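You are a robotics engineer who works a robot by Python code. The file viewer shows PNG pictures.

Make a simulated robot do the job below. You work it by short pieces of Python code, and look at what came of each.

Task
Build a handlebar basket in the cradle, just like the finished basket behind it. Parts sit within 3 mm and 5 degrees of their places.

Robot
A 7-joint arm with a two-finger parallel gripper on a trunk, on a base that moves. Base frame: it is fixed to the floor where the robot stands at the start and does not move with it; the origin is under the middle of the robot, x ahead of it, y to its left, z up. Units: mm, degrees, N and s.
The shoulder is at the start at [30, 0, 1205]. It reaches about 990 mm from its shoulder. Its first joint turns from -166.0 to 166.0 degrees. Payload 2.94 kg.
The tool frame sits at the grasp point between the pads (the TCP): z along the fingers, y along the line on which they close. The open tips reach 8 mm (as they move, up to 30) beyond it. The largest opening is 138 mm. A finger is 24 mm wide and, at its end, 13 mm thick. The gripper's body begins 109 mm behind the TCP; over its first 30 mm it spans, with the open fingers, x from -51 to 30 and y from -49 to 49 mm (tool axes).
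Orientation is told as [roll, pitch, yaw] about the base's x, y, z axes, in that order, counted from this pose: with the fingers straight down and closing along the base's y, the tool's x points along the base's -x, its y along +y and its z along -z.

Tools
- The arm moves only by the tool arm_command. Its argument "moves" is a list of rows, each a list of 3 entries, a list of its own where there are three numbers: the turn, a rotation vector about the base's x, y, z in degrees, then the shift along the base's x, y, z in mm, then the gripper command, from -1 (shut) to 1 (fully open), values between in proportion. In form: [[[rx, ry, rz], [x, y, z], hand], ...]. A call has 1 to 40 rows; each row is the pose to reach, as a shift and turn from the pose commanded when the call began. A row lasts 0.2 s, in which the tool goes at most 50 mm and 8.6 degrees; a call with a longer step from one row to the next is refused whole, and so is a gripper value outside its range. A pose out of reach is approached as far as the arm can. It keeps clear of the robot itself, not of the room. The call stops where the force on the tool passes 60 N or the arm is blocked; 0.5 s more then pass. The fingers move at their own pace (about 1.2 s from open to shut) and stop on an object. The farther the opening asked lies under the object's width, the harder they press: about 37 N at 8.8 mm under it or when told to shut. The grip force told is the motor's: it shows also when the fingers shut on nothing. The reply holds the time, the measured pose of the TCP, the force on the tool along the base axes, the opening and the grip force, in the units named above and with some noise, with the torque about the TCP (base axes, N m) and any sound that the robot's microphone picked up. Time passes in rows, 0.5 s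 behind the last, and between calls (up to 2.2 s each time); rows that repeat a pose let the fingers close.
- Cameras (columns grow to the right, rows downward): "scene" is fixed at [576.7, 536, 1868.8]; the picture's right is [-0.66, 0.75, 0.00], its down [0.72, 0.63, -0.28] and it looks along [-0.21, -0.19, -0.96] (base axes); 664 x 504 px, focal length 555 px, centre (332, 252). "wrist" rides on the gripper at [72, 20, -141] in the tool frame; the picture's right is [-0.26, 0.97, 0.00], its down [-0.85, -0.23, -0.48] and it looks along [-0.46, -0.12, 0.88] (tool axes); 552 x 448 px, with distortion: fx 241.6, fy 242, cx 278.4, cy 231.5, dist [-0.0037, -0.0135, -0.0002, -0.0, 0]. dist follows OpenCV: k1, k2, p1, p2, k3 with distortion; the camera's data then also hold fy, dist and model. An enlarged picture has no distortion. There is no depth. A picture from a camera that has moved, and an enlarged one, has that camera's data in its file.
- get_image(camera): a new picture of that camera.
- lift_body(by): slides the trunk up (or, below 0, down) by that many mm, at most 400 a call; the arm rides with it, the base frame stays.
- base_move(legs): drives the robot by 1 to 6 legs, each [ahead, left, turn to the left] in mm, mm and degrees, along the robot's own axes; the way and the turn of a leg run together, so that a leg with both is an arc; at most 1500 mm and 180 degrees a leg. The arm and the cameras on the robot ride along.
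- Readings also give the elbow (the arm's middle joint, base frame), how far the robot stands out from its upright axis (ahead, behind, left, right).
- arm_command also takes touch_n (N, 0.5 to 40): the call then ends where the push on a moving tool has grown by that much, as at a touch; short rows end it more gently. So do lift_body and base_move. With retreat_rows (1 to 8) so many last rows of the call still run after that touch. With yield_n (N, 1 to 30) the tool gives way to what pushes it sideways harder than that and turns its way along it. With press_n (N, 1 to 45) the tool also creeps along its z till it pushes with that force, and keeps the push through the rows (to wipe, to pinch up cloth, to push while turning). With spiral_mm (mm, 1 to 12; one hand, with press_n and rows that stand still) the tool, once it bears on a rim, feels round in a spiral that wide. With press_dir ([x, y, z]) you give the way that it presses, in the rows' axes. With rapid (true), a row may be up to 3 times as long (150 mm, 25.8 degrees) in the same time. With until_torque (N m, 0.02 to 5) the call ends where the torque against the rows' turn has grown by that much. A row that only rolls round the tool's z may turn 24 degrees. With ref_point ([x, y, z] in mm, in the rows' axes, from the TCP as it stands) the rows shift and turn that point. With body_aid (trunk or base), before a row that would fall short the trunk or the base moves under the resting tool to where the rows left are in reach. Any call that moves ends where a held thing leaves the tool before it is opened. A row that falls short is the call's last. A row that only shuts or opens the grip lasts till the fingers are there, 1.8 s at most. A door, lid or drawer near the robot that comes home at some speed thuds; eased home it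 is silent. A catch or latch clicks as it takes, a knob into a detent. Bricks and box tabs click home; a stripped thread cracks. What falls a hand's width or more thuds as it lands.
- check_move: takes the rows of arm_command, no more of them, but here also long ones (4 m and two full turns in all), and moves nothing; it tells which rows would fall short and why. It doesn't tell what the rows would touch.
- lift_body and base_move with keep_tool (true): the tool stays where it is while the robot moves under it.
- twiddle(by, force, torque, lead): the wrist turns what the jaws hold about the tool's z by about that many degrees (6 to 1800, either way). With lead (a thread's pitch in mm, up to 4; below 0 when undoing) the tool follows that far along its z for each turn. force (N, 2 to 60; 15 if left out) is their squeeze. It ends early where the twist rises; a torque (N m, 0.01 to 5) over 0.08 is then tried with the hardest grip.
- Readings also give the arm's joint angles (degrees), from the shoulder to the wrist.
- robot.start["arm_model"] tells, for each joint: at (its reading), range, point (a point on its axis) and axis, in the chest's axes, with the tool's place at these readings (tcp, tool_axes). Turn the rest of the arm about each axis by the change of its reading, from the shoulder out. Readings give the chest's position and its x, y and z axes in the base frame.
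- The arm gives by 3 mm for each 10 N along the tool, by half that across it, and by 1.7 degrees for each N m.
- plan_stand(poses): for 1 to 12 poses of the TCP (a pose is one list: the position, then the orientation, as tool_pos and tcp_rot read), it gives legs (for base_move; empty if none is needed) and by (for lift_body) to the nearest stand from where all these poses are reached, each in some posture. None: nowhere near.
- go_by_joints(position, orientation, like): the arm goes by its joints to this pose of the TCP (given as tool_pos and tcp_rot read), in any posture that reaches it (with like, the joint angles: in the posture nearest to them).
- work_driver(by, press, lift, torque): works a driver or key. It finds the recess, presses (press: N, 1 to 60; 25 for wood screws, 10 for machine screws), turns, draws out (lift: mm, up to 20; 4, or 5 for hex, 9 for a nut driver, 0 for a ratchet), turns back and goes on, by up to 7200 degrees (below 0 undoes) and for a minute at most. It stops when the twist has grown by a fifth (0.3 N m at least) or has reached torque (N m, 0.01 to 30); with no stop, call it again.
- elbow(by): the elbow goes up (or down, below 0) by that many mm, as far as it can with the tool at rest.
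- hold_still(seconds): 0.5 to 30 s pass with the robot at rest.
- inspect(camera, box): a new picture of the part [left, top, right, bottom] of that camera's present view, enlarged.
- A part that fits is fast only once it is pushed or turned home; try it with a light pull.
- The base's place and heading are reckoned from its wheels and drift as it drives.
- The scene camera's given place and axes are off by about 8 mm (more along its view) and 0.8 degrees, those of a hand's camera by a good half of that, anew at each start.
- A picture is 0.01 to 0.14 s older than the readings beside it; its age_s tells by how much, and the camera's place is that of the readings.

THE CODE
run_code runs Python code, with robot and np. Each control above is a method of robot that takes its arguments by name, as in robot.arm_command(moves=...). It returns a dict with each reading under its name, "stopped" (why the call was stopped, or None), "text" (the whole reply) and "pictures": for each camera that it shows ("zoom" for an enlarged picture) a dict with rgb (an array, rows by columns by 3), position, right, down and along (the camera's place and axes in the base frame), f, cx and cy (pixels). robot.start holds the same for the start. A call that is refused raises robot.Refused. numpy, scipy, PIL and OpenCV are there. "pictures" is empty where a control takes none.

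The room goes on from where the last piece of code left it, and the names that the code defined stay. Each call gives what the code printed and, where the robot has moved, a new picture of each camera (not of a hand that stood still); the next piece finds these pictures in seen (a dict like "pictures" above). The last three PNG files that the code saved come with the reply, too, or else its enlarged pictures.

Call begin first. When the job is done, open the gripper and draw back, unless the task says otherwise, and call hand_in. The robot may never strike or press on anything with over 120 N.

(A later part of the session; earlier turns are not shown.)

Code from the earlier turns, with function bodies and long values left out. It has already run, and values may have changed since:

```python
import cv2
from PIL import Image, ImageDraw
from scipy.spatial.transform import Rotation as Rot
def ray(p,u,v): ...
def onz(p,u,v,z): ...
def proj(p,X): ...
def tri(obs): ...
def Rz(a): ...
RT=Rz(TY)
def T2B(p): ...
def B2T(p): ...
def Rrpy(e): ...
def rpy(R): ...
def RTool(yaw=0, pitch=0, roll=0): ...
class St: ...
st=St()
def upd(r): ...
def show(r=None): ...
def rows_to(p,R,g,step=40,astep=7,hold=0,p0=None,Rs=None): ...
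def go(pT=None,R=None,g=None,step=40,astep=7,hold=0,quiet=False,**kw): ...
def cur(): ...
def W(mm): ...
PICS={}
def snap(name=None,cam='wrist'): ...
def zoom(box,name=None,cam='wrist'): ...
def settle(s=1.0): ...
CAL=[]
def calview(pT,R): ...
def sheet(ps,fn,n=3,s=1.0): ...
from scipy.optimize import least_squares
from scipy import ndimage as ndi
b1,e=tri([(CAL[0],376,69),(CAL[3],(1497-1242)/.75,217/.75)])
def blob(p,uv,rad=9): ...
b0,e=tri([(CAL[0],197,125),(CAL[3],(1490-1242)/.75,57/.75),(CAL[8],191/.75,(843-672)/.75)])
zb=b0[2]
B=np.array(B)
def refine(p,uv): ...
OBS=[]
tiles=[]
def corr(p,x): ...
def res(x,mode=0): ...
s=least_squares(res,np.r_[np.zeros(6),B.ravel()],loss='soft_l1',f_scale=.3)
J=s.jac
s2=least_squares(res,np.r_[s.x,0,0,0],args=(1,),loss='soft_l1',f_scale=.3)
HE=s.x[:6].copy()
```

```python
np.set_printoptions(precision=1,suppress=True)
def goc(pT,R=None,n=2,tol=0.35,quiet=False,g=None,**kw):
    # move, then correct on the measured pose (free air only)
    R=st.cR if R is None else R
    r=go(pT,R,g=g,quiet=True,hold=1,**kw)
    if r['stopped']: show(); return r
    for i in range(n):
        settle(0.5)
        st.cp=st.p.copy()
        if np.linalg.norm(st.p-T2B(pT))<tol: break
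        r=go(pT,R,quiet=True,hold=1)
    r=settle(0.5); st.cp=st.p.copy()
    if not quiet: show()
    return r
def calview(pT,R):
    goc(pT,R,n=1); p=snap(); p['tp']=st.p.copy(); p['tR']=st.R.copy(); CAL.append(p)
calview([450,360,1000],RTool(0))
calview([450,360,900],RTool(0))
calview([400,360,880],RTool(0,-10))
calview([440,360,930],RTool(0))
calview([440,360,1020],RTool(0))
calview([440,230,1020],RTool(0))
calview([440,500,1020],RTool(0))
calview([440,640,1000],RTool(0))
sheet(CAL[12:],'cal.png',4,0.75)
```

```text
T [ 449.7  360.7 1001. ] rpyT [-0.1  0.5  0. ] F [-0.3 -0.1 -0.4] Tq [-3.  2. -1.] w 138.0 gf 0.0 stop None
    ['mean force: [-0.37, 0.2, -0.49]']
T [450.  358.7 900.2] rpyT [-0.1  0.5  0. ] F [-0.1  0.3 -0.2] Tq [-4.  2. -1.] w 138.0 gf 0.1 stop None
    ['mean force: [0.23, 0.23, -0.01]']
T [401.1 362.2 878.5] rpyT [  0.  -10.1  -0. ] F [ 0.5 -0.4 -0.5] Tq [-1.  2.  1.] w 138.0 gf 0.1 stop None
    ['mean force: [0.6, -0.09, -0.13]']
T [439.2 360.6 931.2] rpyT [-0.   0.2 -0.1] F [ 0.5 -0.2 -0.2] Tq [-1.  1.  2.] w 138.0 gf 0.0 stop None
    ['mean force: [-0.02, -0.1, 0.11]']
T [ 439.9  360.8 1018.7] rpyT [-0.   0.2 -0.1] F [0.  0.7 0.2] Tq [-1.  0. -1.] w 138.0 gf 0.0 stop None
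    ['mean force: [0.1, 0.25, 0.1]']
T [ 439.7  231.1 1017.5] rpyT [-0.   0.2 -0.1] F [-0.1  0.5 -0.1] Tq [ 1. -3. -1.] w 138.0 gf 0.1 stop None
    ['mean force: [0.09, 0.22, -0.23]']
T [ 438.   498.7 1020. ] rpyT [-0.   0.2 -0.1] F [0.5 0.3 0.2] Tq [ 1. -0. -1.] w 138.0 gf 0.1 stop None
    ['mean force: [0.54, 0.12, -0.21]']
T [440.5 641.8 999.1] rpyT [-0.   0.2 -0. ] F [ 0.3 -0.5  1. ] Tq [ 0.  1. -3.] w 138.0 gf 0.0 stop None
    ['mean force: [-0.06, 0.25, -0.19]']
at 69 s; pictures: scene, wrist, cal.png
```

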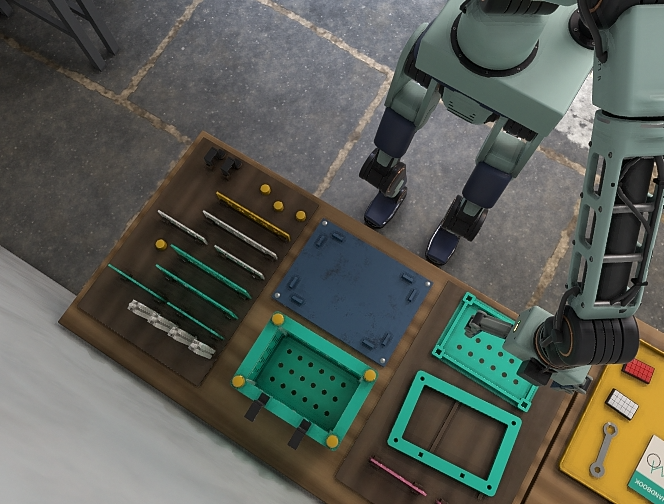

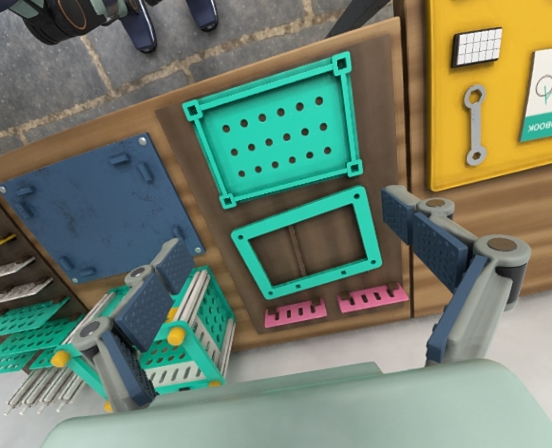

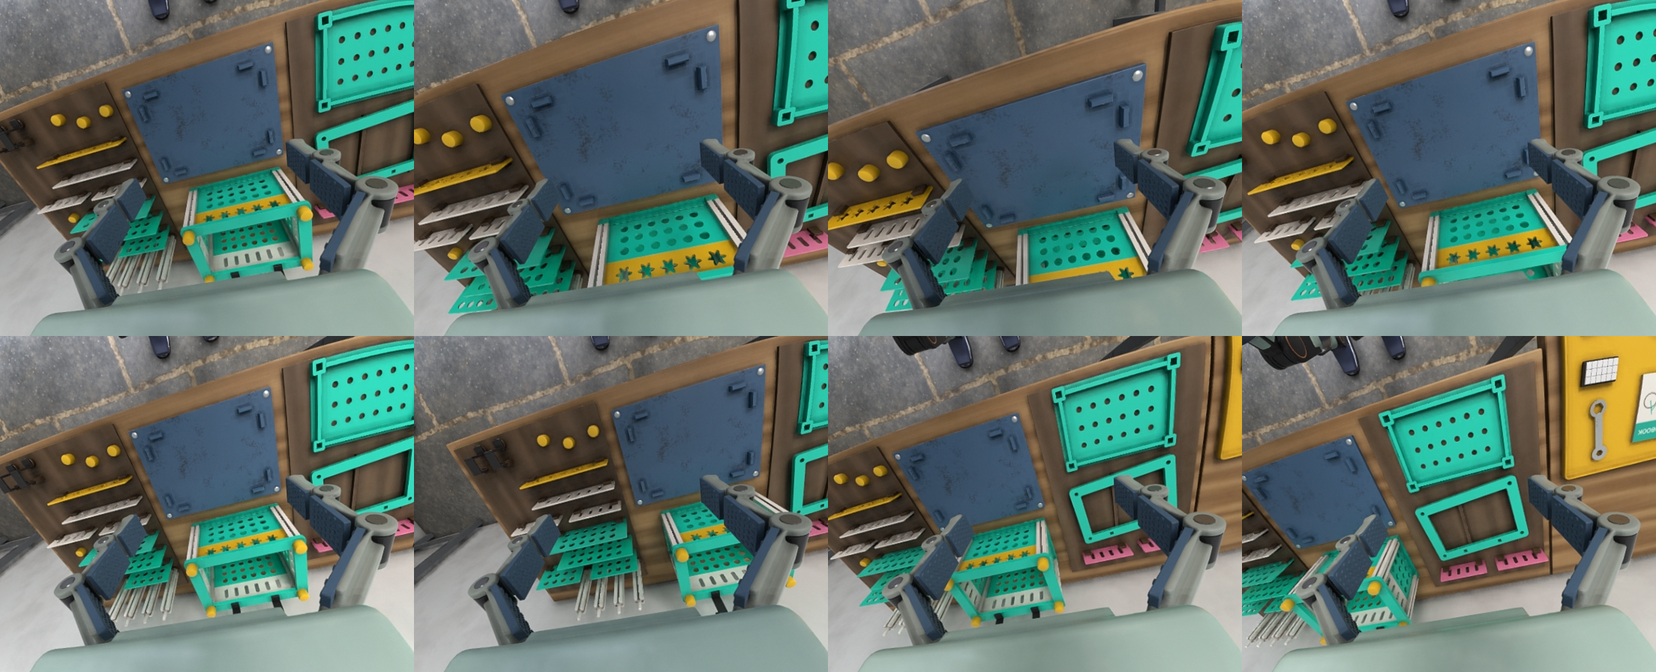

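```python
np.set_printoptions(precision=2,suppress=True)
def raw(d,rv=(0,0,0),n=2,**kw):
    r=upd(robot.arm_command(moves=[[list(map(float,T2B(rv))),list(map(float,T2B(d))),float(st.g)]]*n,**kw));return r
def pr(tag): print(tag,st.r['t'],B2T(st.p),rpy(RT.T@st.R),st.r['chest position'])
pr('start')
for d in [(0,0,0),(0,0,0),(1,0,0),(1,0,0),(0,0,0),(-1,0,0),(-1,0,0),(0,1,0),(0,1,0),(0,-1,0),(0,-1,0),(0,0,1),(0,0,1),(0,0,-1),(0,0,-1),(5,0,0),(-5,0,0)]:
    raw(d);pr(d)
settle(1);pr('s')
Bx=s.x[6:].reshape(4,3)
for i,p in enumerate(CAL):
    if i<12: continue
    for j,b in enumerate(Bx):
        q=proj(corr(p,HE),b)[0];c=blob(p,q,7)
        if c is not None: c=refine(p,c)
        if c is not None and np.linalg.norm(c-q)<4: OBS.append((i,j,c))
s=least_squares(res,s.x,loss='soft_l1',f_scale=.5)
print(s.x[:6],np.sqrt((s.fun**2).mean()));print([B2T(b) for b in s.x[6:].reshape(4,3)])
for i in range(len(CAL)): print(i,[np.round(f,1).tolist() for f,o in zip(s.fun.reshape(-1,2),OBS) if o[0]==i])
```

```text
start 68.8 [440.52 641.85 999.1 ] [-0.   0.2 -0. ] [-87.8, 343.6, 1205.9]
(0, 0, 0) 69.3 [440.52 641.85 999.1 ] [-0.   0.2 -0. ] [-87.8, 343.6, 1205.9]
(0, 0, 0) 69.8 [440.52 641.85 999.1 ] [-0.   0.2 -0. ] [-87.8, 343.6, 1205.9]
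(1, 0, 0) 70.3 [440.52 641.85 999.1 ] [-0.   0.2 -0. ] [-87.8, 343.6, 1205.9]
(1, 0, 0) 70.9 [440.66 642.13 999.5 ] [-0.   0.2 -0. ] [-87.7, 343.6, 1205.9]
(0, 0, 0) 71.3 [440.55 642.05 999.4 ] [-0.   0.2 -0. ] [-87.8, 343.6, 1205.9]
(-1, 0, 0) 71.8 [ 439.2   640.64 1000.3 ] [-0.   0.2 -0. ] [-87.9, 343.5, 1205.9]
(-1, 0, 0) 72.3 [ 439.22  640.74 1000.2 ] [-0.   0.2 -0. ] [-87.8, 343.6, 1205.9]
(0, 1, 0) 72.8 [ 438.61  642.57 1000.4 ] [-0.   0.2 -0. ] [-87.8, 343.6, 1205.9]
(0, 1, 0) 73.3 [ 438.61  642.57 1000.3 ] [-0.   0.2 -0. ] [-87.8, 343.6, 1205.9]
(0, -1, 0) 73.8 [ 438.59  642.47 1000.3 ] [-0.   0.2 -0. ] [-87.8, 343.6, 1205.9]
(0, -1, 0) 74.3 [440.4  641.16 999.6 ] [-0.   0.2 -0. ] [-87.8, 343.5, 1205.9]
(0, 0, 1) 74.8 [440.42 641.26 999.7 ] [-0.   0.2 -0. ] [-87.8, 343.6, 1205.9]
(0, 0, 1) 75.4 [ 440.1   641.81 1000.7 ] [-0.   0.2 -0. ] [-87.8, 343.6, 1205.9]
(0, 0, -1) 75.8 [ 440.02  641.93 1000.4 ] [-0.   0.2 -0. ] [-87.7, 343.6, 1205.9]
(0, 0, -1) 76.4 [438.21 641.41 999.8 ] [-0.   0.2 -0. ] [-87.8, 343.6, 1205.9]
(5, 0, 0) 76.9 [443.85 643.02 999.4 ] [-0.   0.2 -0. ] [-87.6, 343.6, 1205.9]
(-5, 0, 0) 77.5 [438.03 641.54 997.4 ] [-0.1  0.2 -0. ] [-87.7, 343.6, 1205.9]
s 78.5 [438.23 641.51 997.6 ] [-0.   0.2 -0. ] [-87.8, 343.6, 1205.9]
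[-2.33 -3.52 -3.37 -0.05  0.31 -0.24] 0.4833893281680994
[array([362.16, 239.54, 808.09]), array([359.41, 478.2 , 808.45]), array([536.43, 241.86, 809.13]), array([533.68, 479.62, 809.92])]
0 [[0.0, 0.8], [-0.3, 0.8], [0.2, 0.5]]
1 [[0.0, 0.4], [-0.1, 0.3], [0.2, 0.2], [-0.2, 0.2]]
2 [[-0.2, 0.5], [-0.5, 0.7], [-0.2, 0.6], [-0.3, 0.5]]
3 [[0.1, 0.2], [-0.1, 0.2], [-0.2, 0.3], [-0.0, 0.4]]
4 [[0.4, -0.2], [0.3, -0.8], [0.7, -0.1], [0.7, -0.5]]
5 [[0.2, -0.4], [-1.1, -0.5], [0.1, -0.6], [-0.1, -0.1]]
6 [[0.6, 0.4], [0.6, 0.7], [0.8, 0.8], [0.6, 0.7]]
7 [[0.1, 0.3], [-0.1, -0.1], [-0.1, 0.1], [-0.0, 0.6]]
8 [[0.2, 0.1], [-0.4, -0.2], [-0.2, 0.2], [-0.0, 0.1]]
9 [[-0.3, -0.0], [-0.6, 0.5], [-1.1, 0.0], [-0.9, 0.5]]
10 [[0.4, -0.6], [0.6, -0.5], [0.1, -1.6]]
11 [[0.5, 0.1], [0.5, 0.2]]
12 [[-0.1, -0.8], [0.1, -1.0], [0.1, -0.5], [-0.0, -0.4]]
13 [[-1.1, -0.3], [-0.8, -0.4]]
14 [[0.2, 0.1], [0.0, 0.6]]
15 [[-0.4, -0.1], [-0.1, 0.6], [-0.1, 0.2], [1.2, -0.9]]
16 [[0.2, -0.2], [0.4, -0.5], [0.5, -0.3], [0.1, -0.2]]
17 [[-0.4, -0.4], [-0.6, -0.4], [-0.2, -0.4], [-0.5, -0.2]]
18 [[1.0, -0.4], [0.7, -0.1], [0.2, -0.1]]
19 [[-0.7, -0.2]]
at 78 s; pictures: scene, wrist
```

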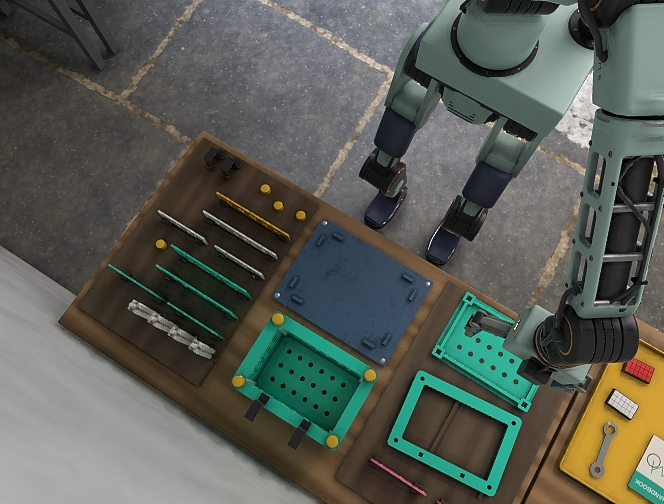

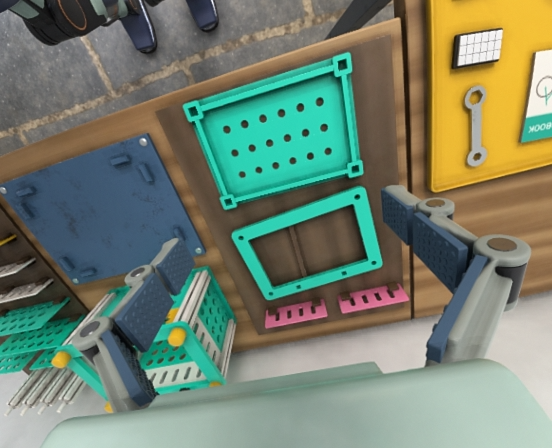

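```python
HE=s.x[:6].copy(); BOLT=s.x[6:].reshape(4,3).copy()
TY=9.95; RT=Rz(TY)
print([B2T(b) for b in BOLT])
def snap(name=None,cam='wrist'):
    p=robot.get_image(camera=cam)['pictures'][cam]
    if cam=='wrist': p0=p;p=corr(p,HE);p['raw']=p0
    p['tp']=st.p.copy(); p['tR']=st.R.copy()
    if name: PICS[name]=p
    return p
def zoom(box,name=None,cam='wrist'):
    p=robot.inspect(camera=cam,box=list(map(int,box)))['pictures']['zoom']
    if cam=='wrist': p0=p;p=corr(p,HE);p['raw']=p0
    p['tp']=st.p.copy(); p['tR']=st.R.copy()
    if name: PICS[name]=p
    return p
def projT(p,X): return proj(p,np.atleast_2d(np.array(X,float))@RT.T)
def onzT(p,u,v,z): return B2T(onz(p,u,v,z))
def triT(obs):
    X,e=tri(obs);return B2T(X),e
def zoomat(XT,half,name=None,full=None):
    full=full or snap()
    u,v=projT(full,XT)[0]
    hw=half;hh=half*448/552
    u=np.clip(u,hw,552-hw);v=np.clip(v,hh,448-hh)
    return zoom([u-hw,v-hh,u+hw,v+hh],name)
def ortho(p,z,xr,yr,s=4,grid=10,marks=(),lines=()):
    # seen from above as the robot stands: up=+x, left=+y
    xs=np.arange(xr[1],xr[0],-1/s);ys=np.arange(yr[1],yr[0],-1/s)
    X,Y=np.meshgrid(xs,ys,indexing='ij')
    uv=projT(p,np.stack([X.ravel(),Y.ravel(),np.full(X.size,z)],1)).astype(np.float32)
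    im=cv2.remap(p['rgb'],uv[:,0].reshape(X.shape),uv[:,1].reshape(X.shape),cv2.INTER_CUBIC)
    im=np.ascontiguousarray(im)
    f=lambda x,y:(int(round((yr[1]-y)*s)),int(round((xr[1]-x)*s)))
    if grid:
        ov=im.copy()
        for x in np.arange(np.ceil(xr[0]/grid)*grid,xr[1],grid):
            cv2.line(ov,f(x,yr[0]),f(x,yr[1]),(255,255,255),1)
        for y in np.arange(np.ceil(yr[0]/grid)*grid,yr[1],grid):
            cv2.line(ov,f(xr[0],y),f(xr[1],y),(255,255,255),1)
        im=cv2.addWeighted(im,.75,ov,.25,0)
        k=int(np.ceil(36/(grid*s)))*grid
        for x in np.arange(np.ceil(xr[0]/k)*k,xr[1],k): cv2.putText(im,'%d'%x,(1,f(x,0)[1]+4),0,.38,(255,60,60),1,cv2.LINE_AA)
        for y in np.arange(np.ceil(yr[0]/k)*k,yr[1],k): cv2.putText(im,'%d'%y,(f(0,y)[0]-11,10),0,.38,(255,60,60),1,cv2.LINE_AA)
    for m in marks: cv2.drawMarker(im,f(m[0],m[1]),(255,0,255),cv2.MARKER_CROSS,9,1)
    for L in lines: cv2.polylines(im,[np.array([f(a[0],a[1]) for a in L])],True,(255,0,255),1)
    return im
def save(im,fn='o.png'): Image.fromarray(im).save(fn)
goc([440,630,920],RTool(0),n=1)
f=snap('fl0')
zoom([130,20,420,255],'fl0z')
zoomat([475,540,825],46,'fl0c',f)
```

```text
[array([364.85, 235.41, 808.09]), array([364.81, 474.09, 808.45]), array([539.14, 235.76, 809.13]), array([539.09, 473.54, 809.92])]
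T [439.75 629.89 920.4 ] rpyT [-0.1   0.1  -0.15] F [-0.44  0.38  0.3 ] Tq [-2. -2.  0.] w 138.0 gf 0.1 stop None
    ['mean force: [0.01, 0.13, 0.16]']
at 81 s; pictures: scene, wrist, 136_zoom.png, 137_zoom.png
```

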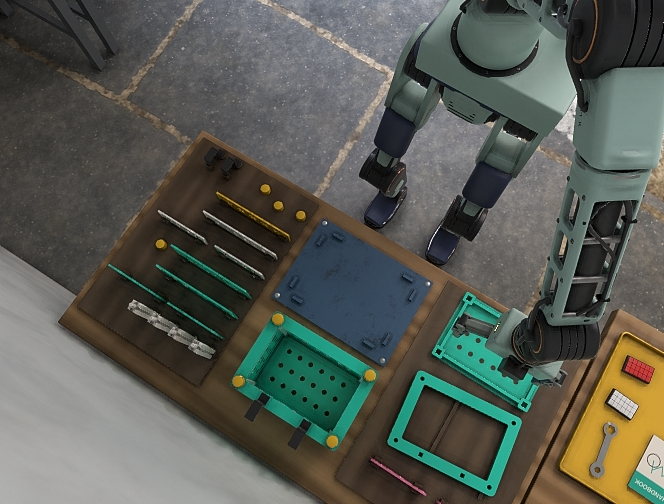

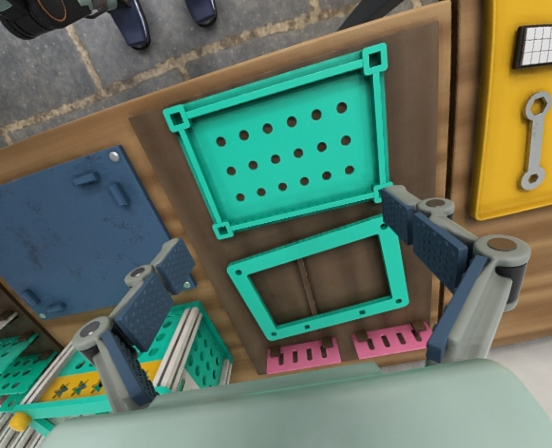

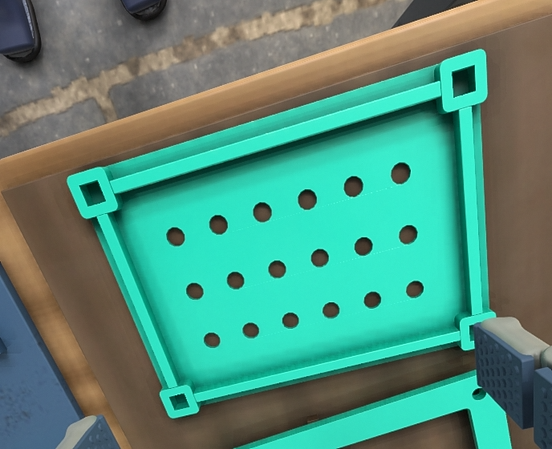

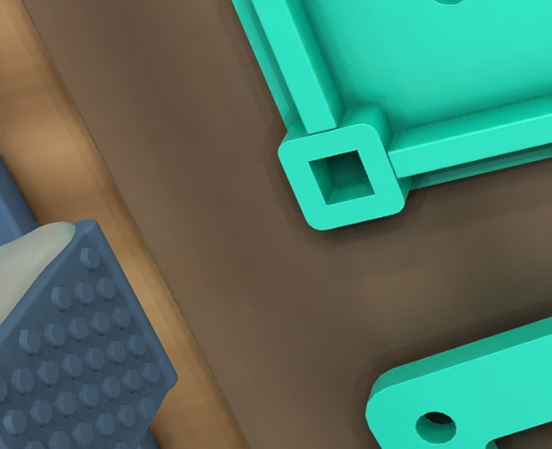

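```python
goc([430,680,930],RTool(-90),n=1)
f=snap('fl1')
zoomat([430,640,820],150,'fl1z',f)
goc([430,620,930],RTool(90),n=1)
f=snap('fl2')
zoomat([430,640,820],150,'fl2z',f)
```

```text
T [428.2  680.35 928.4 ] rpyT [ -0.2    0.3  -89.95] F [ 0.03 -0.41  0.8 ] Tq [-0. -1.  0.] w 138.0 gf 0.1 stop None
    ['mean force: [-0.08, -0.01, 0.48]']
T [430.26 620.9  929.8 ] rpyT [-0.4   0.1  90.15] F [-0.03  0.41  0.4 ] Tq [ 1. -0.  0.] w 138.0 gf 0.0 stop None
    ['mean force: [0.31, -0.1, -0.28]']
at 93 s; pictures: scene, wrist, 144_zoom.png, 150_zoom.png
```

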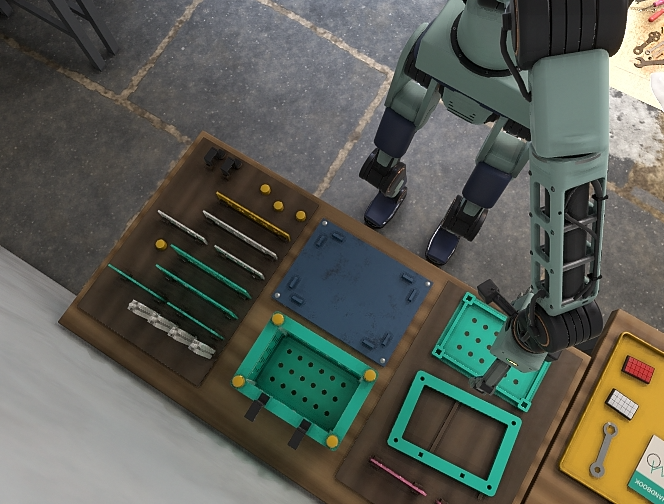

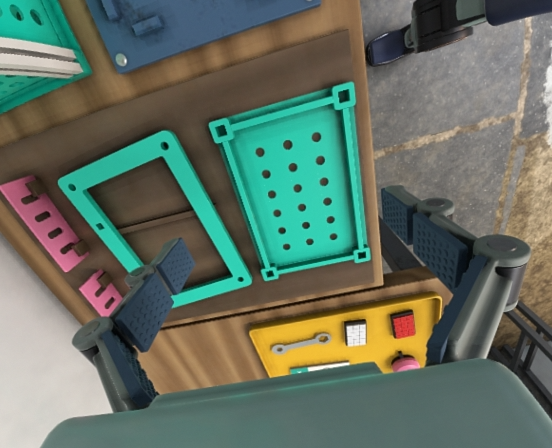

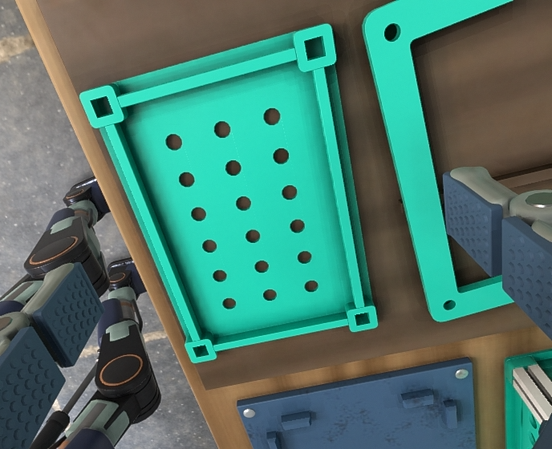

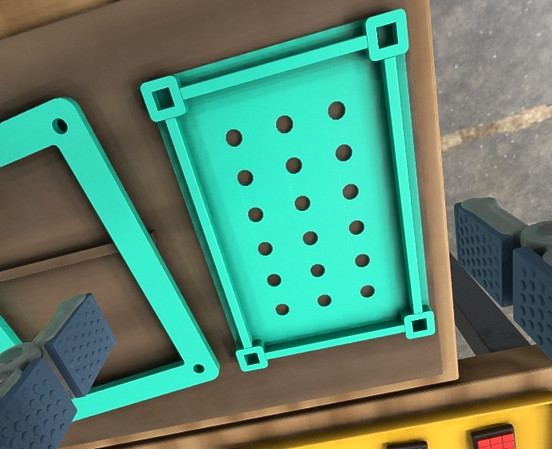

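```python
a,b,c=PICS['fl0z'],PICS['fl1z'],PICS['fl2z']
print('FR',triT([(a,92,193),(b,202,350),(c,386,35)]))
print('FL',triT([(a,463,82),(b,101,106),(c,419,324)]))
print('BR',triT([(a,180,402),(b,362,318),(c,163,99)]))
print('BL',triT([(b,315,47),(c,251,358)]))
print('hole FR',triT([(a,175.5,236.5),(b,229,303),(c,336,110.5)]))
print('hole BL',triT([(a,415,289),(b,272,116),(c,282,309)]))
print('rim FL',triT([(a,479,394),(b,392,32),(c,199,369)]))
print('rim FR',triT([(PICS['fl0c'],436,427),(b,449,304.5),(c,60,126)]))
```

```text
FR (array([351.23, 554.29, 818.35]), [1.5, 0.8, 0.9])
FL (array([352.02, 735.05, 817.24]), [0.9, 0.2, 0.7])
BR (array([470.93, 553.95, 819.18]), [0.6, 0.4, 0.4])
BL (array([473.17, 734.1 , 818.26]), [0.0, 0.0])
hole FR (array([381.14, 584.47, 810.19]), [1.1, 0.4, 0.8])
hole BL (array([442.24, 704.15, 809.27]), [0.9, 0.7, 0.5])
rim FL (array([511.55, 731.25, 821.46]), [0.7, 0.5, 0.5])
rim FR (array([530.04, 552.25, 821.68]), [0.6, 0.7, 0.5])
at 93 s; pictures: none, as the robot has not moved
```

```python
save(ortho(PICS['fl0z'],818.3,(330,495),(530,760),5),'o1.png')
c13=corr(CAL[13],HE);c9=corr(CAL[8],HE);c3=corr(CAL[3],HE)
goc([450,620,1020],RTool(0),n=0)
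goc([450,355,1020],RTool(0),n=0)
goc([470,355,930],RTool(0,10),n=1)
f=snap('cr0')
zoomat([450,355,810],150,'cr0z',f)
```

```text
T [ 448.84  619.77 1021.2 ] rpyT [ 0.2   0.1  -0.05] F [-0.81  0.04  0.1 ] Tq [-4. -2. -1.] w 138.0 gf 0.1 stop None
    ['mean force: [-0.02, 0.23, -0.21]']
T [ 450.    356.71 1019.9 ] rpyT [-0.1   0.    0.15] F [-0.31  0.56  0.2 ] Tq [-2.  0. -3.] w 138.0 gf 0.1 stop None
    ['mean force: [0.15, -0.19, 0.02]']
T [471.77 358.07 931.  ] rpyT [-0.2  10.1  -0.05] F [ 0.72  0.08 -0.4 ] Tq [ 1. -1. -1.] w 138.0 gf 0.0 stop None
    ['mean force: [0.02, 0.03, -0.35]']
at 102 s; pictures: scene, wrist, o1.png
```

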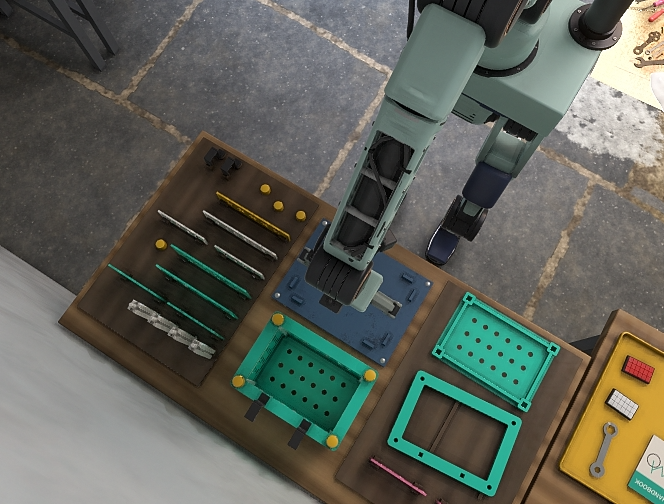

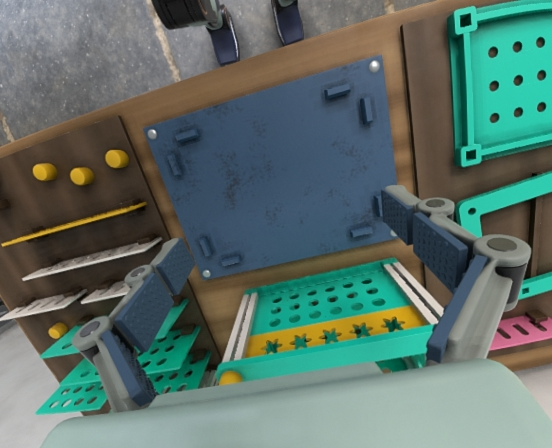

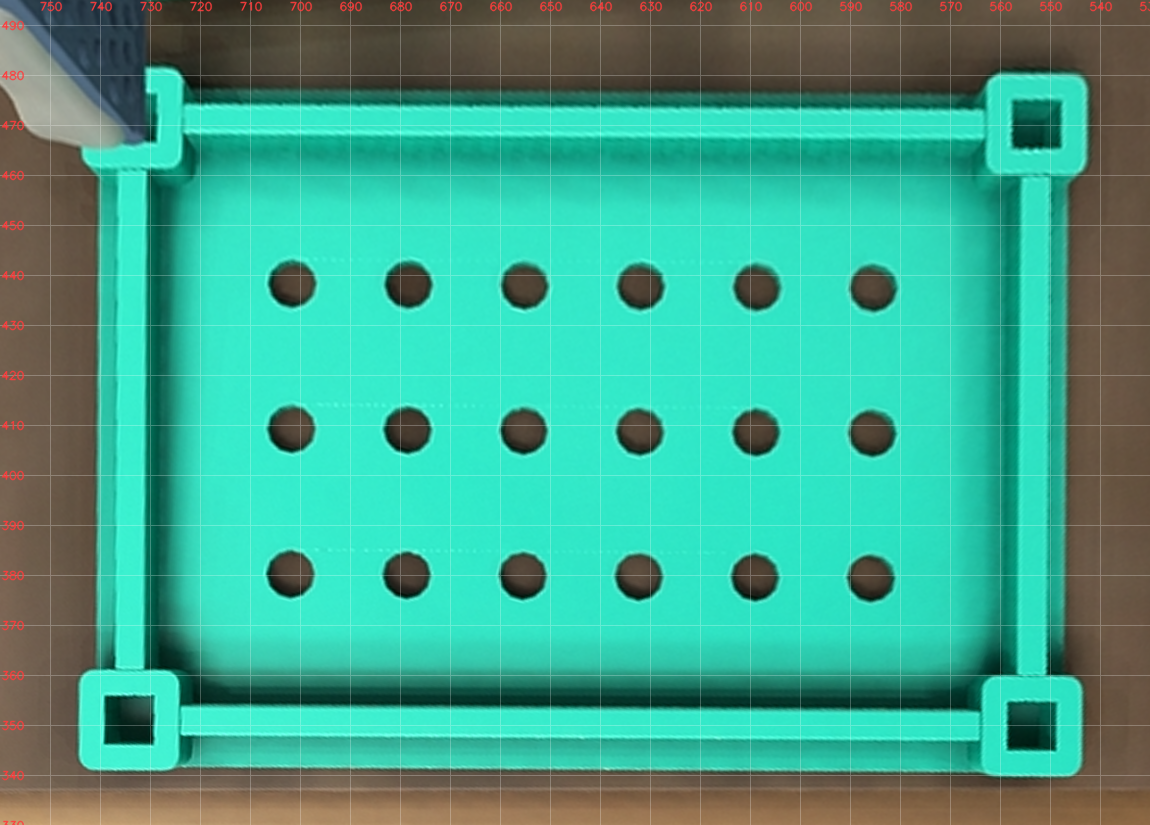

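```python
save(ortho(PICS['cr0z'],807,(350,555),(220,490),4),'o1.png')
zoomat([385,275,810],40,'cr1',f)
save(PICS['cr1']['rgb'],'o2.png')
goc([450,355,860],RTool(0),n=1)
def touch(dz,n=3,step=2.5,**kw):
    p=cur();p[2]-=dz
    return go(p,step=step,touch_n=n,**kw)
touch(60,3)
settle(.5);show()
go(cur()+[0,0,40])
```

```text
T [450.4  355.52 860.1 ] rpyT [-0.    0.2  -0.05] F [-0.57  0.2  -0.4 ] Tq [-1.  2.  1.] w 138.0 gf 0.0 stop None
    ['mean force: [-0.27, -0.08, 0.03]']
T [450.38 356.54 816.3 ] rpyT [-0.    0.2  -0.05] F [-0.97  0.27  1.3 ] Tq [-2. -2.  1.] w 138.0 gf 0.1 stop stopped in row 20: the force on the tool changed by as much as was asked; the commanded pose now lies on the row's line, as far along as the tool got
    ["joints allow a turn about the tool's z of: [230.0, -230.0]", "stopped in row 20: the force on the tool changed by as much as was asked; the commanded pose now lies on the row's line, as far along as the tool got"]
T [449.21 357.97 817.2 ] rpyT [-0.    0.2  -0.05] F [ 0.95 -0.37  0.3 ] Tq [-2. -1.  0.] w 138.0 gf 0.8 stop None
    ['mean force: [0.14, -0.14, 0.35]']
T [449.38 354.89 857.3 ] rpyT [-0.    0.2  -0.05] F [ 0.89 -0.16 -0.2 ] Tq [-4.  1.  2.] w 138.0 gf 0.1 stop None
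    ["joints allow a turn about the tool's z of: [230.0, -230.0]"]
at 110 s; pictures: scene, wrist, o1.png, o2.png
```

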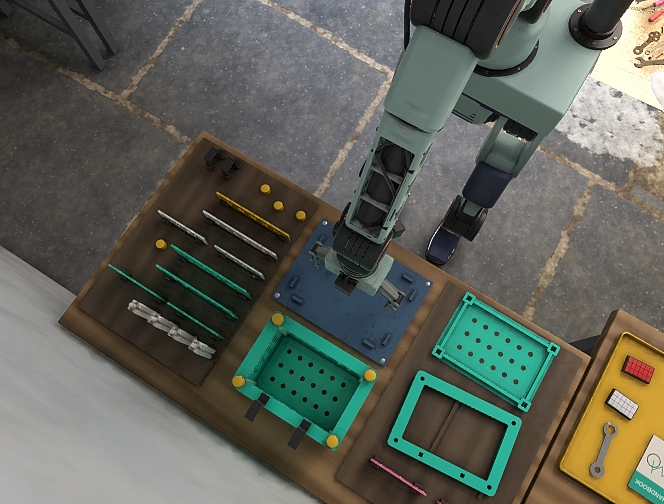

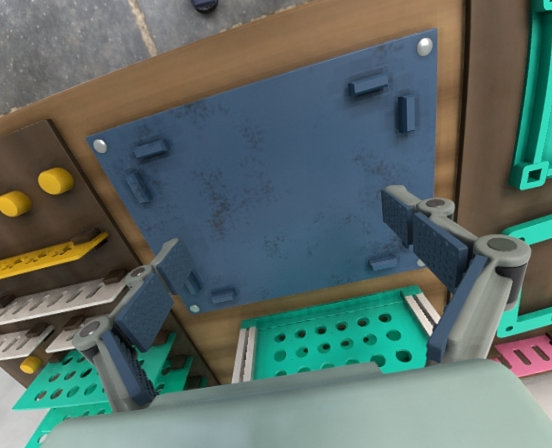

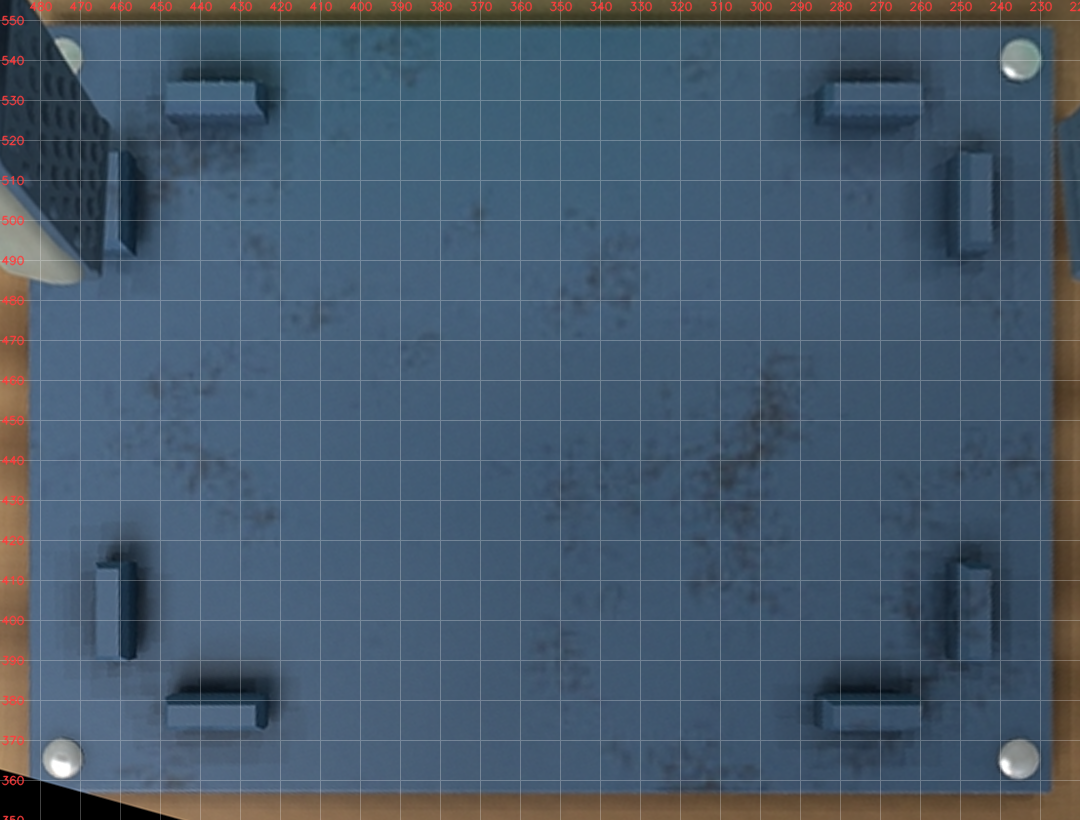

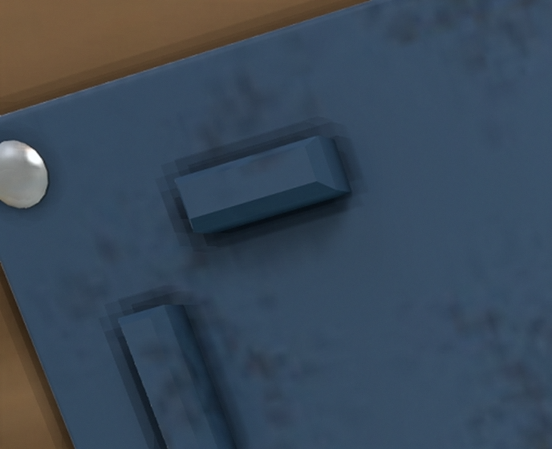

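```python
def grip(mm,n=1):
    g=-1. if mm<=0 else W(mm)
    r=upd(robot.arm_command(moves=[[[0,0,0],[0,0,0],float(g)]]*n));st.g=g
    return r
for w in [126,60,20,0]:
    grip(w,2); 
    go([450,355,{126:832,60:848,20:850,0:850}[w]],quiet=True)
    p=cur();p[2]=812
    r=go(p,step=1.5,touch_n=4,quiet=True)
    print(w,r['width'],B2T(st.p),r['ft_force'])
    go([450,355,860],quiet=True)
settle(.5)
f=snap('closed')
zoom([220,170,360,284],'closedz')
```

```text
126 125.9 [450.8  356.06 822.5 ] [-0.4, 0.1, 0.4]
60 59.4 [448.44 354.14 835.9 ] [0.1, -0.9, 0.2]
20 19.7 [451.7 355.4 837.2] [0.1, 0.4, 0.7]
0 0.2 [448.38 354.96 833.9 ] [0.6, -0.6, 0.6]
at 130 s; pictures: scene, wrist, 190_zoom.png
```

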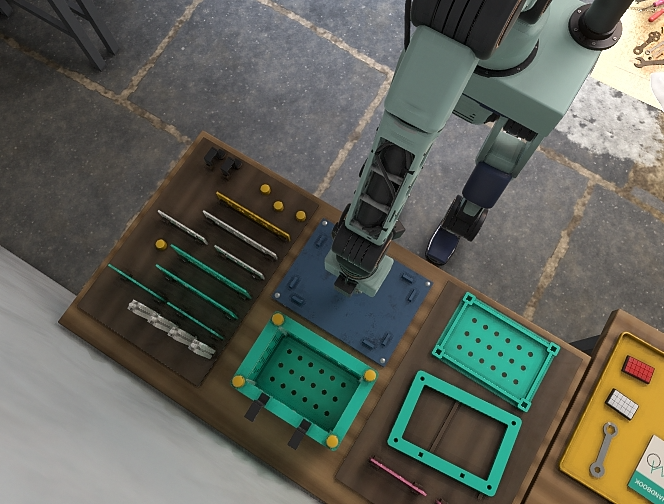

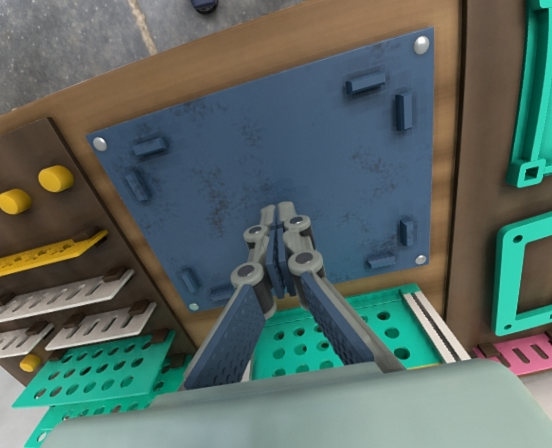

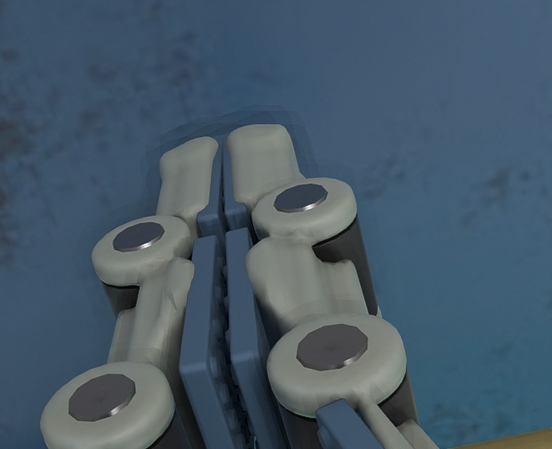

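```python
def tool2B(p,x): return p['tp']+np.atleast_2d(np.array(x,float))@p['tR'].T
def draw(p,segs,fn='o.png',s=2,frame='T',col=(255,0,255)):
    im=cv2.resize(p['rgb'],None,fx=s,fy=s,interpolation=cv2.INTER_CUBIC)
    for L in segs:
        uv=projT(p,L) if frame=='T' else proj(p,tool2B(p,L))
        uv=((uv+.5)*s-.5)
        if len(uv)==1: cv2.drawMarker(im,tuple(map(int,np.round(uv[0]))),col,cv2.MARKER_CROSS,11,1)
        else: cv2.polylines(im,[np.round(uv*16).astype(np.int32)],False,col,1,cv2.LINE_AA,4)
    if fn: save(im,fn)
    return im
p=PICS['closedz']
draw(p,[[(12,0,-40),(12,0,27)],[(12,-13,27),(12,13,27)],[(12,-13,0),(12,13,0)],[(-12,0,-40),(-12,0,27)]],frame='tool')
print(p['tR'].T@(p['position']-p['tp']))
```

```text
[  78.54   18.71 -143.33]
at 130 s; pictures: o.png
```

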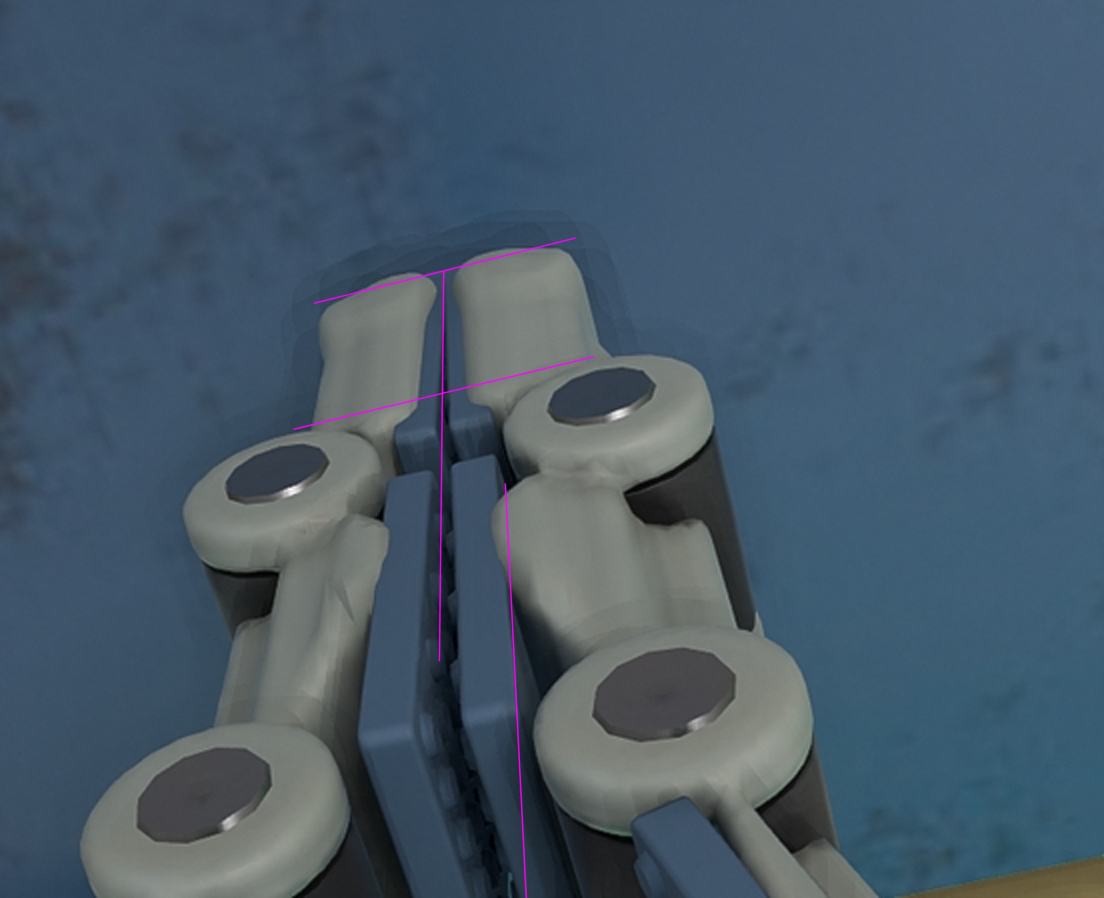

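```python
go([450,355,1010],g=1,quiet=True)
goc([600,110,1010],RTool(0),n=0)
f=snap('po0')
zoomat([680,110,880],75,'po0z',f)
goc([730,110,1010],RTool(0),n=0)
f=snap('po1')
zoomat([680,110,900],110,'po1z',f)
```

```text
T [ 599.78  110.32 1008.3 ] rpyT [-0.1  -0.2   0.05] F [-0.49 -1.03  1.  ] Tq [-3. -0.  0.] w 137.8 gf 0.0 stop None
    ['mean force: [0.35, 0.16, -0.25]']
T [ 669.95  109.79 1008.7 ] rpyT [-0.1  -0.2   0.05] F [ 0.41 -0.58 -0.3 ] Tq [-0. -1. -6.] w 137.8 gf 0.1 stop None
    ['mean force: [-0.06, -0.19, 0.22]']
at 135 s; pictures: scene, wrist, 196_zoom.png, 200_zoom.png
```

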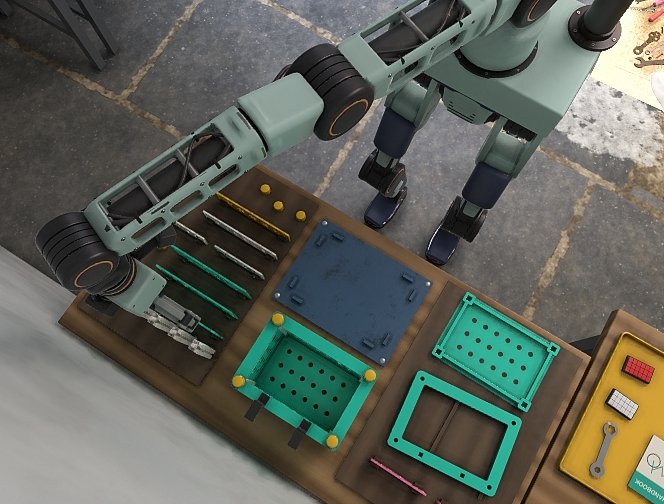

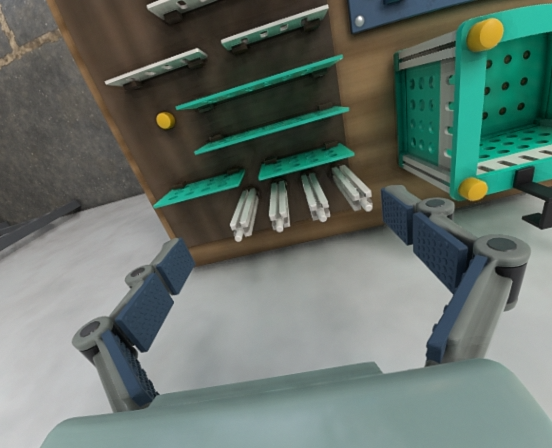

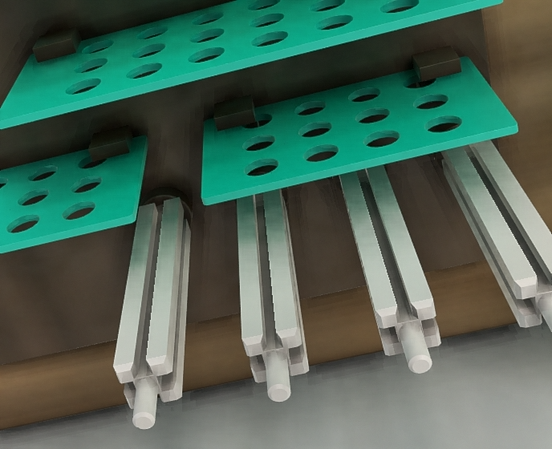

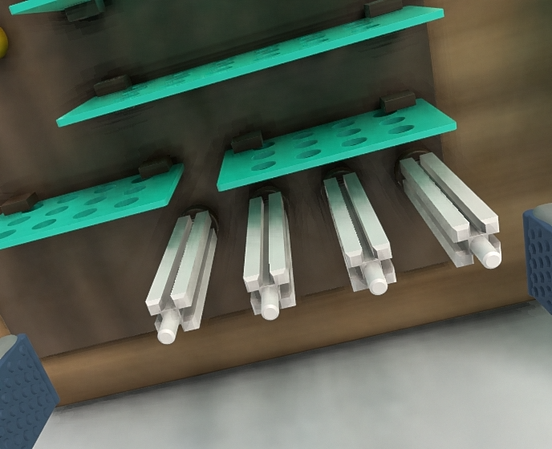

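```python
a,b=PICS['po0z'],PICS['po1z']
for ua,ub in [((144,421),(166,336)),((280,393),(270,312)),((420,364),(378,286))]:
    print(triT([(a,*ua),(b,*ub)]))
print('table edge',onzT(PICS['cr0'],120,100,800),onzT(PICS['cr0'],380,14,800))
print(st.r['text'])
print(B2T(st.r['chest position']))
```

```text
(array([693.96,  61.37, 950.76]), [0.0, 0.0])
(array([694.54, 102.7 , 950.02]), [0.2, 0.2])
(array([694.3 , 144.  , 950.09]), [0.3, 0.3])
table edge [322.56 211.11 800.  ] [322.05 488.75 800.  ]
t: 135.2
tool_pos: [640.9, 223.9, 1008.7]
tcp_rot: [-0.1, -0.2, 10.0]
ft_force: [0.5, -0.5, -0.3]
mean force: [-0.06, -0.19, 0.22]
wrist_torque: [0.0, -0.01, -0.06]
width: 137.8
gripper_force: 0.1
joint angles: [19.2, 77.0, -1.9, 13.6, 1.9, 89.2, -20.3]
elbow: [295.7, 287.5, 1249.3]
trunk travel left (down, up): [-425.0, 29.0]
robot x, y, heading: [-87.3, 345.4, 9.6]
stands out: [750.0, 283.0, 290.0, 330.0]
chest position: [-88.2, 342.4, 1202.2]
chest axes: [[0.9866, 0.1631, 0.0], [-0.1631, 0.9866, 0.0], [0.0, 0.0, 1.0]]
[ -27.71  352.49 1202.2 ]
at 135 s; pictures: none, as the robot has not moved
```

```python
go([560,200,1040],quiet=True)
go([420,420,1040],quiet=True)
r=upd(robot.base_move(legs=[[0,-100,0],[40,0,0]]));st.cp=st.p.copy();st.cR=st.R.copy()
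settle(1);show();print(B2T(st.r['chest position']),st.r['robot x, y, heading'])
def bolts(p,B0=None,rad=10):
    B0=BOLT if B0 is None else B0
    out=[]
    for j,b in enumerate(B0):
        q=proj(p,b)[0];c=blob(p,q,rad)
        if c is not None: c=refine(p,c)
        if c is not None: out.append((j,c))
    return out
f=snap()
for j,c in bolts(f): print(j,B2T(onz(f,*c,BOLT[j][2])-BOLT[j]))
```

```text
T [ 460.09  315.24 1037.1 ] rpyT [-0.1  -0.2  -0.05] F [ 0.59 -0.71 -0.4 ] Tq [0. 0. 0.] w 137.8 gf 0.0 stop None
    ['mean force: [-0.12, -0.18, 0.08]']
[  11.75  248.1  1202.3 ] [-33.5, 245.9, 9.5]
0 [ 1.17 -2.09  0.  ]
1 [ 1.24 -2.41  0.  ]
2 [ 1.02 -2.48  0.  ]
3 [4.51 0.8  0.  ]
at 142 s; pictures: scene, wrist
```

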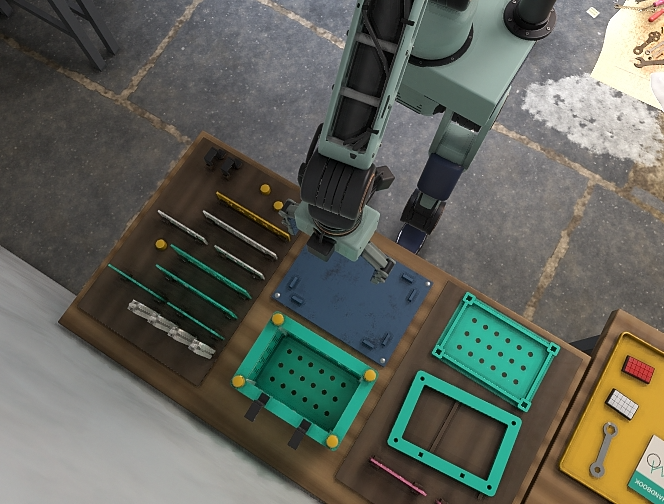

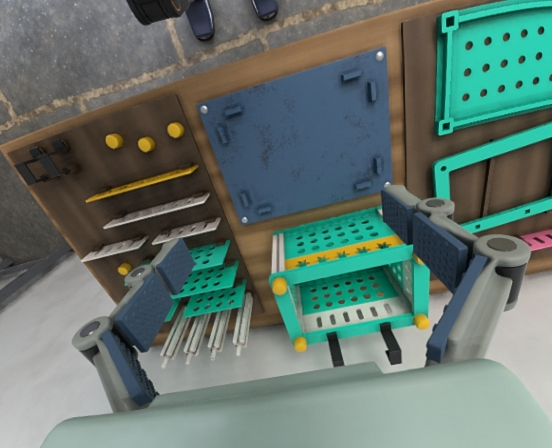

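```python
f=snap('m0'); zoomat([620,355,900],90,'m0z',f)
goc([430,355,930],RTool(0,-25),n=0)
f=snap('m1'); zoomat([570,355,880],140,'m1z',f)
for j,c in bolts(f): print(j,B2T(onz(f,*c,BOLT[j][2])-BOLT[j]))
go([450,355,1040],RTool(0),quiet=True)
goc([650,355,1040],RTool(0),n=0)
f=snap('m2'); zoomat([645,355,950],160,'m2z',f)
```

```text
T [428.41 356.33 929.8 ] rpyT [  0.1  -25.2   -0.15] F [ 0.39 -0.07  0.  ] Tq [-2.  2. -4.] w 137.8 gf 0.1 stop None
    ['mean force: [-0.24, -0.25, -0.36]']
0 [ 0.5  -0.81  0.  ]
3 [-0.32 -1.3   0.  ]
T [ 649.99  355.43 1043.6 ] rpyT [0.   0.   0.05] F [-0.6   1.22 -0.9 ] Tq [ 1.  1. -1.] w 137.8 gf 0.1 stop None
    ['mean force: [-0.19, 0.36, -0.31]']
at 148 s; pictures: scene, wrist, 209_zoom.png, 213_zoom.png, 218_zoom.png
```

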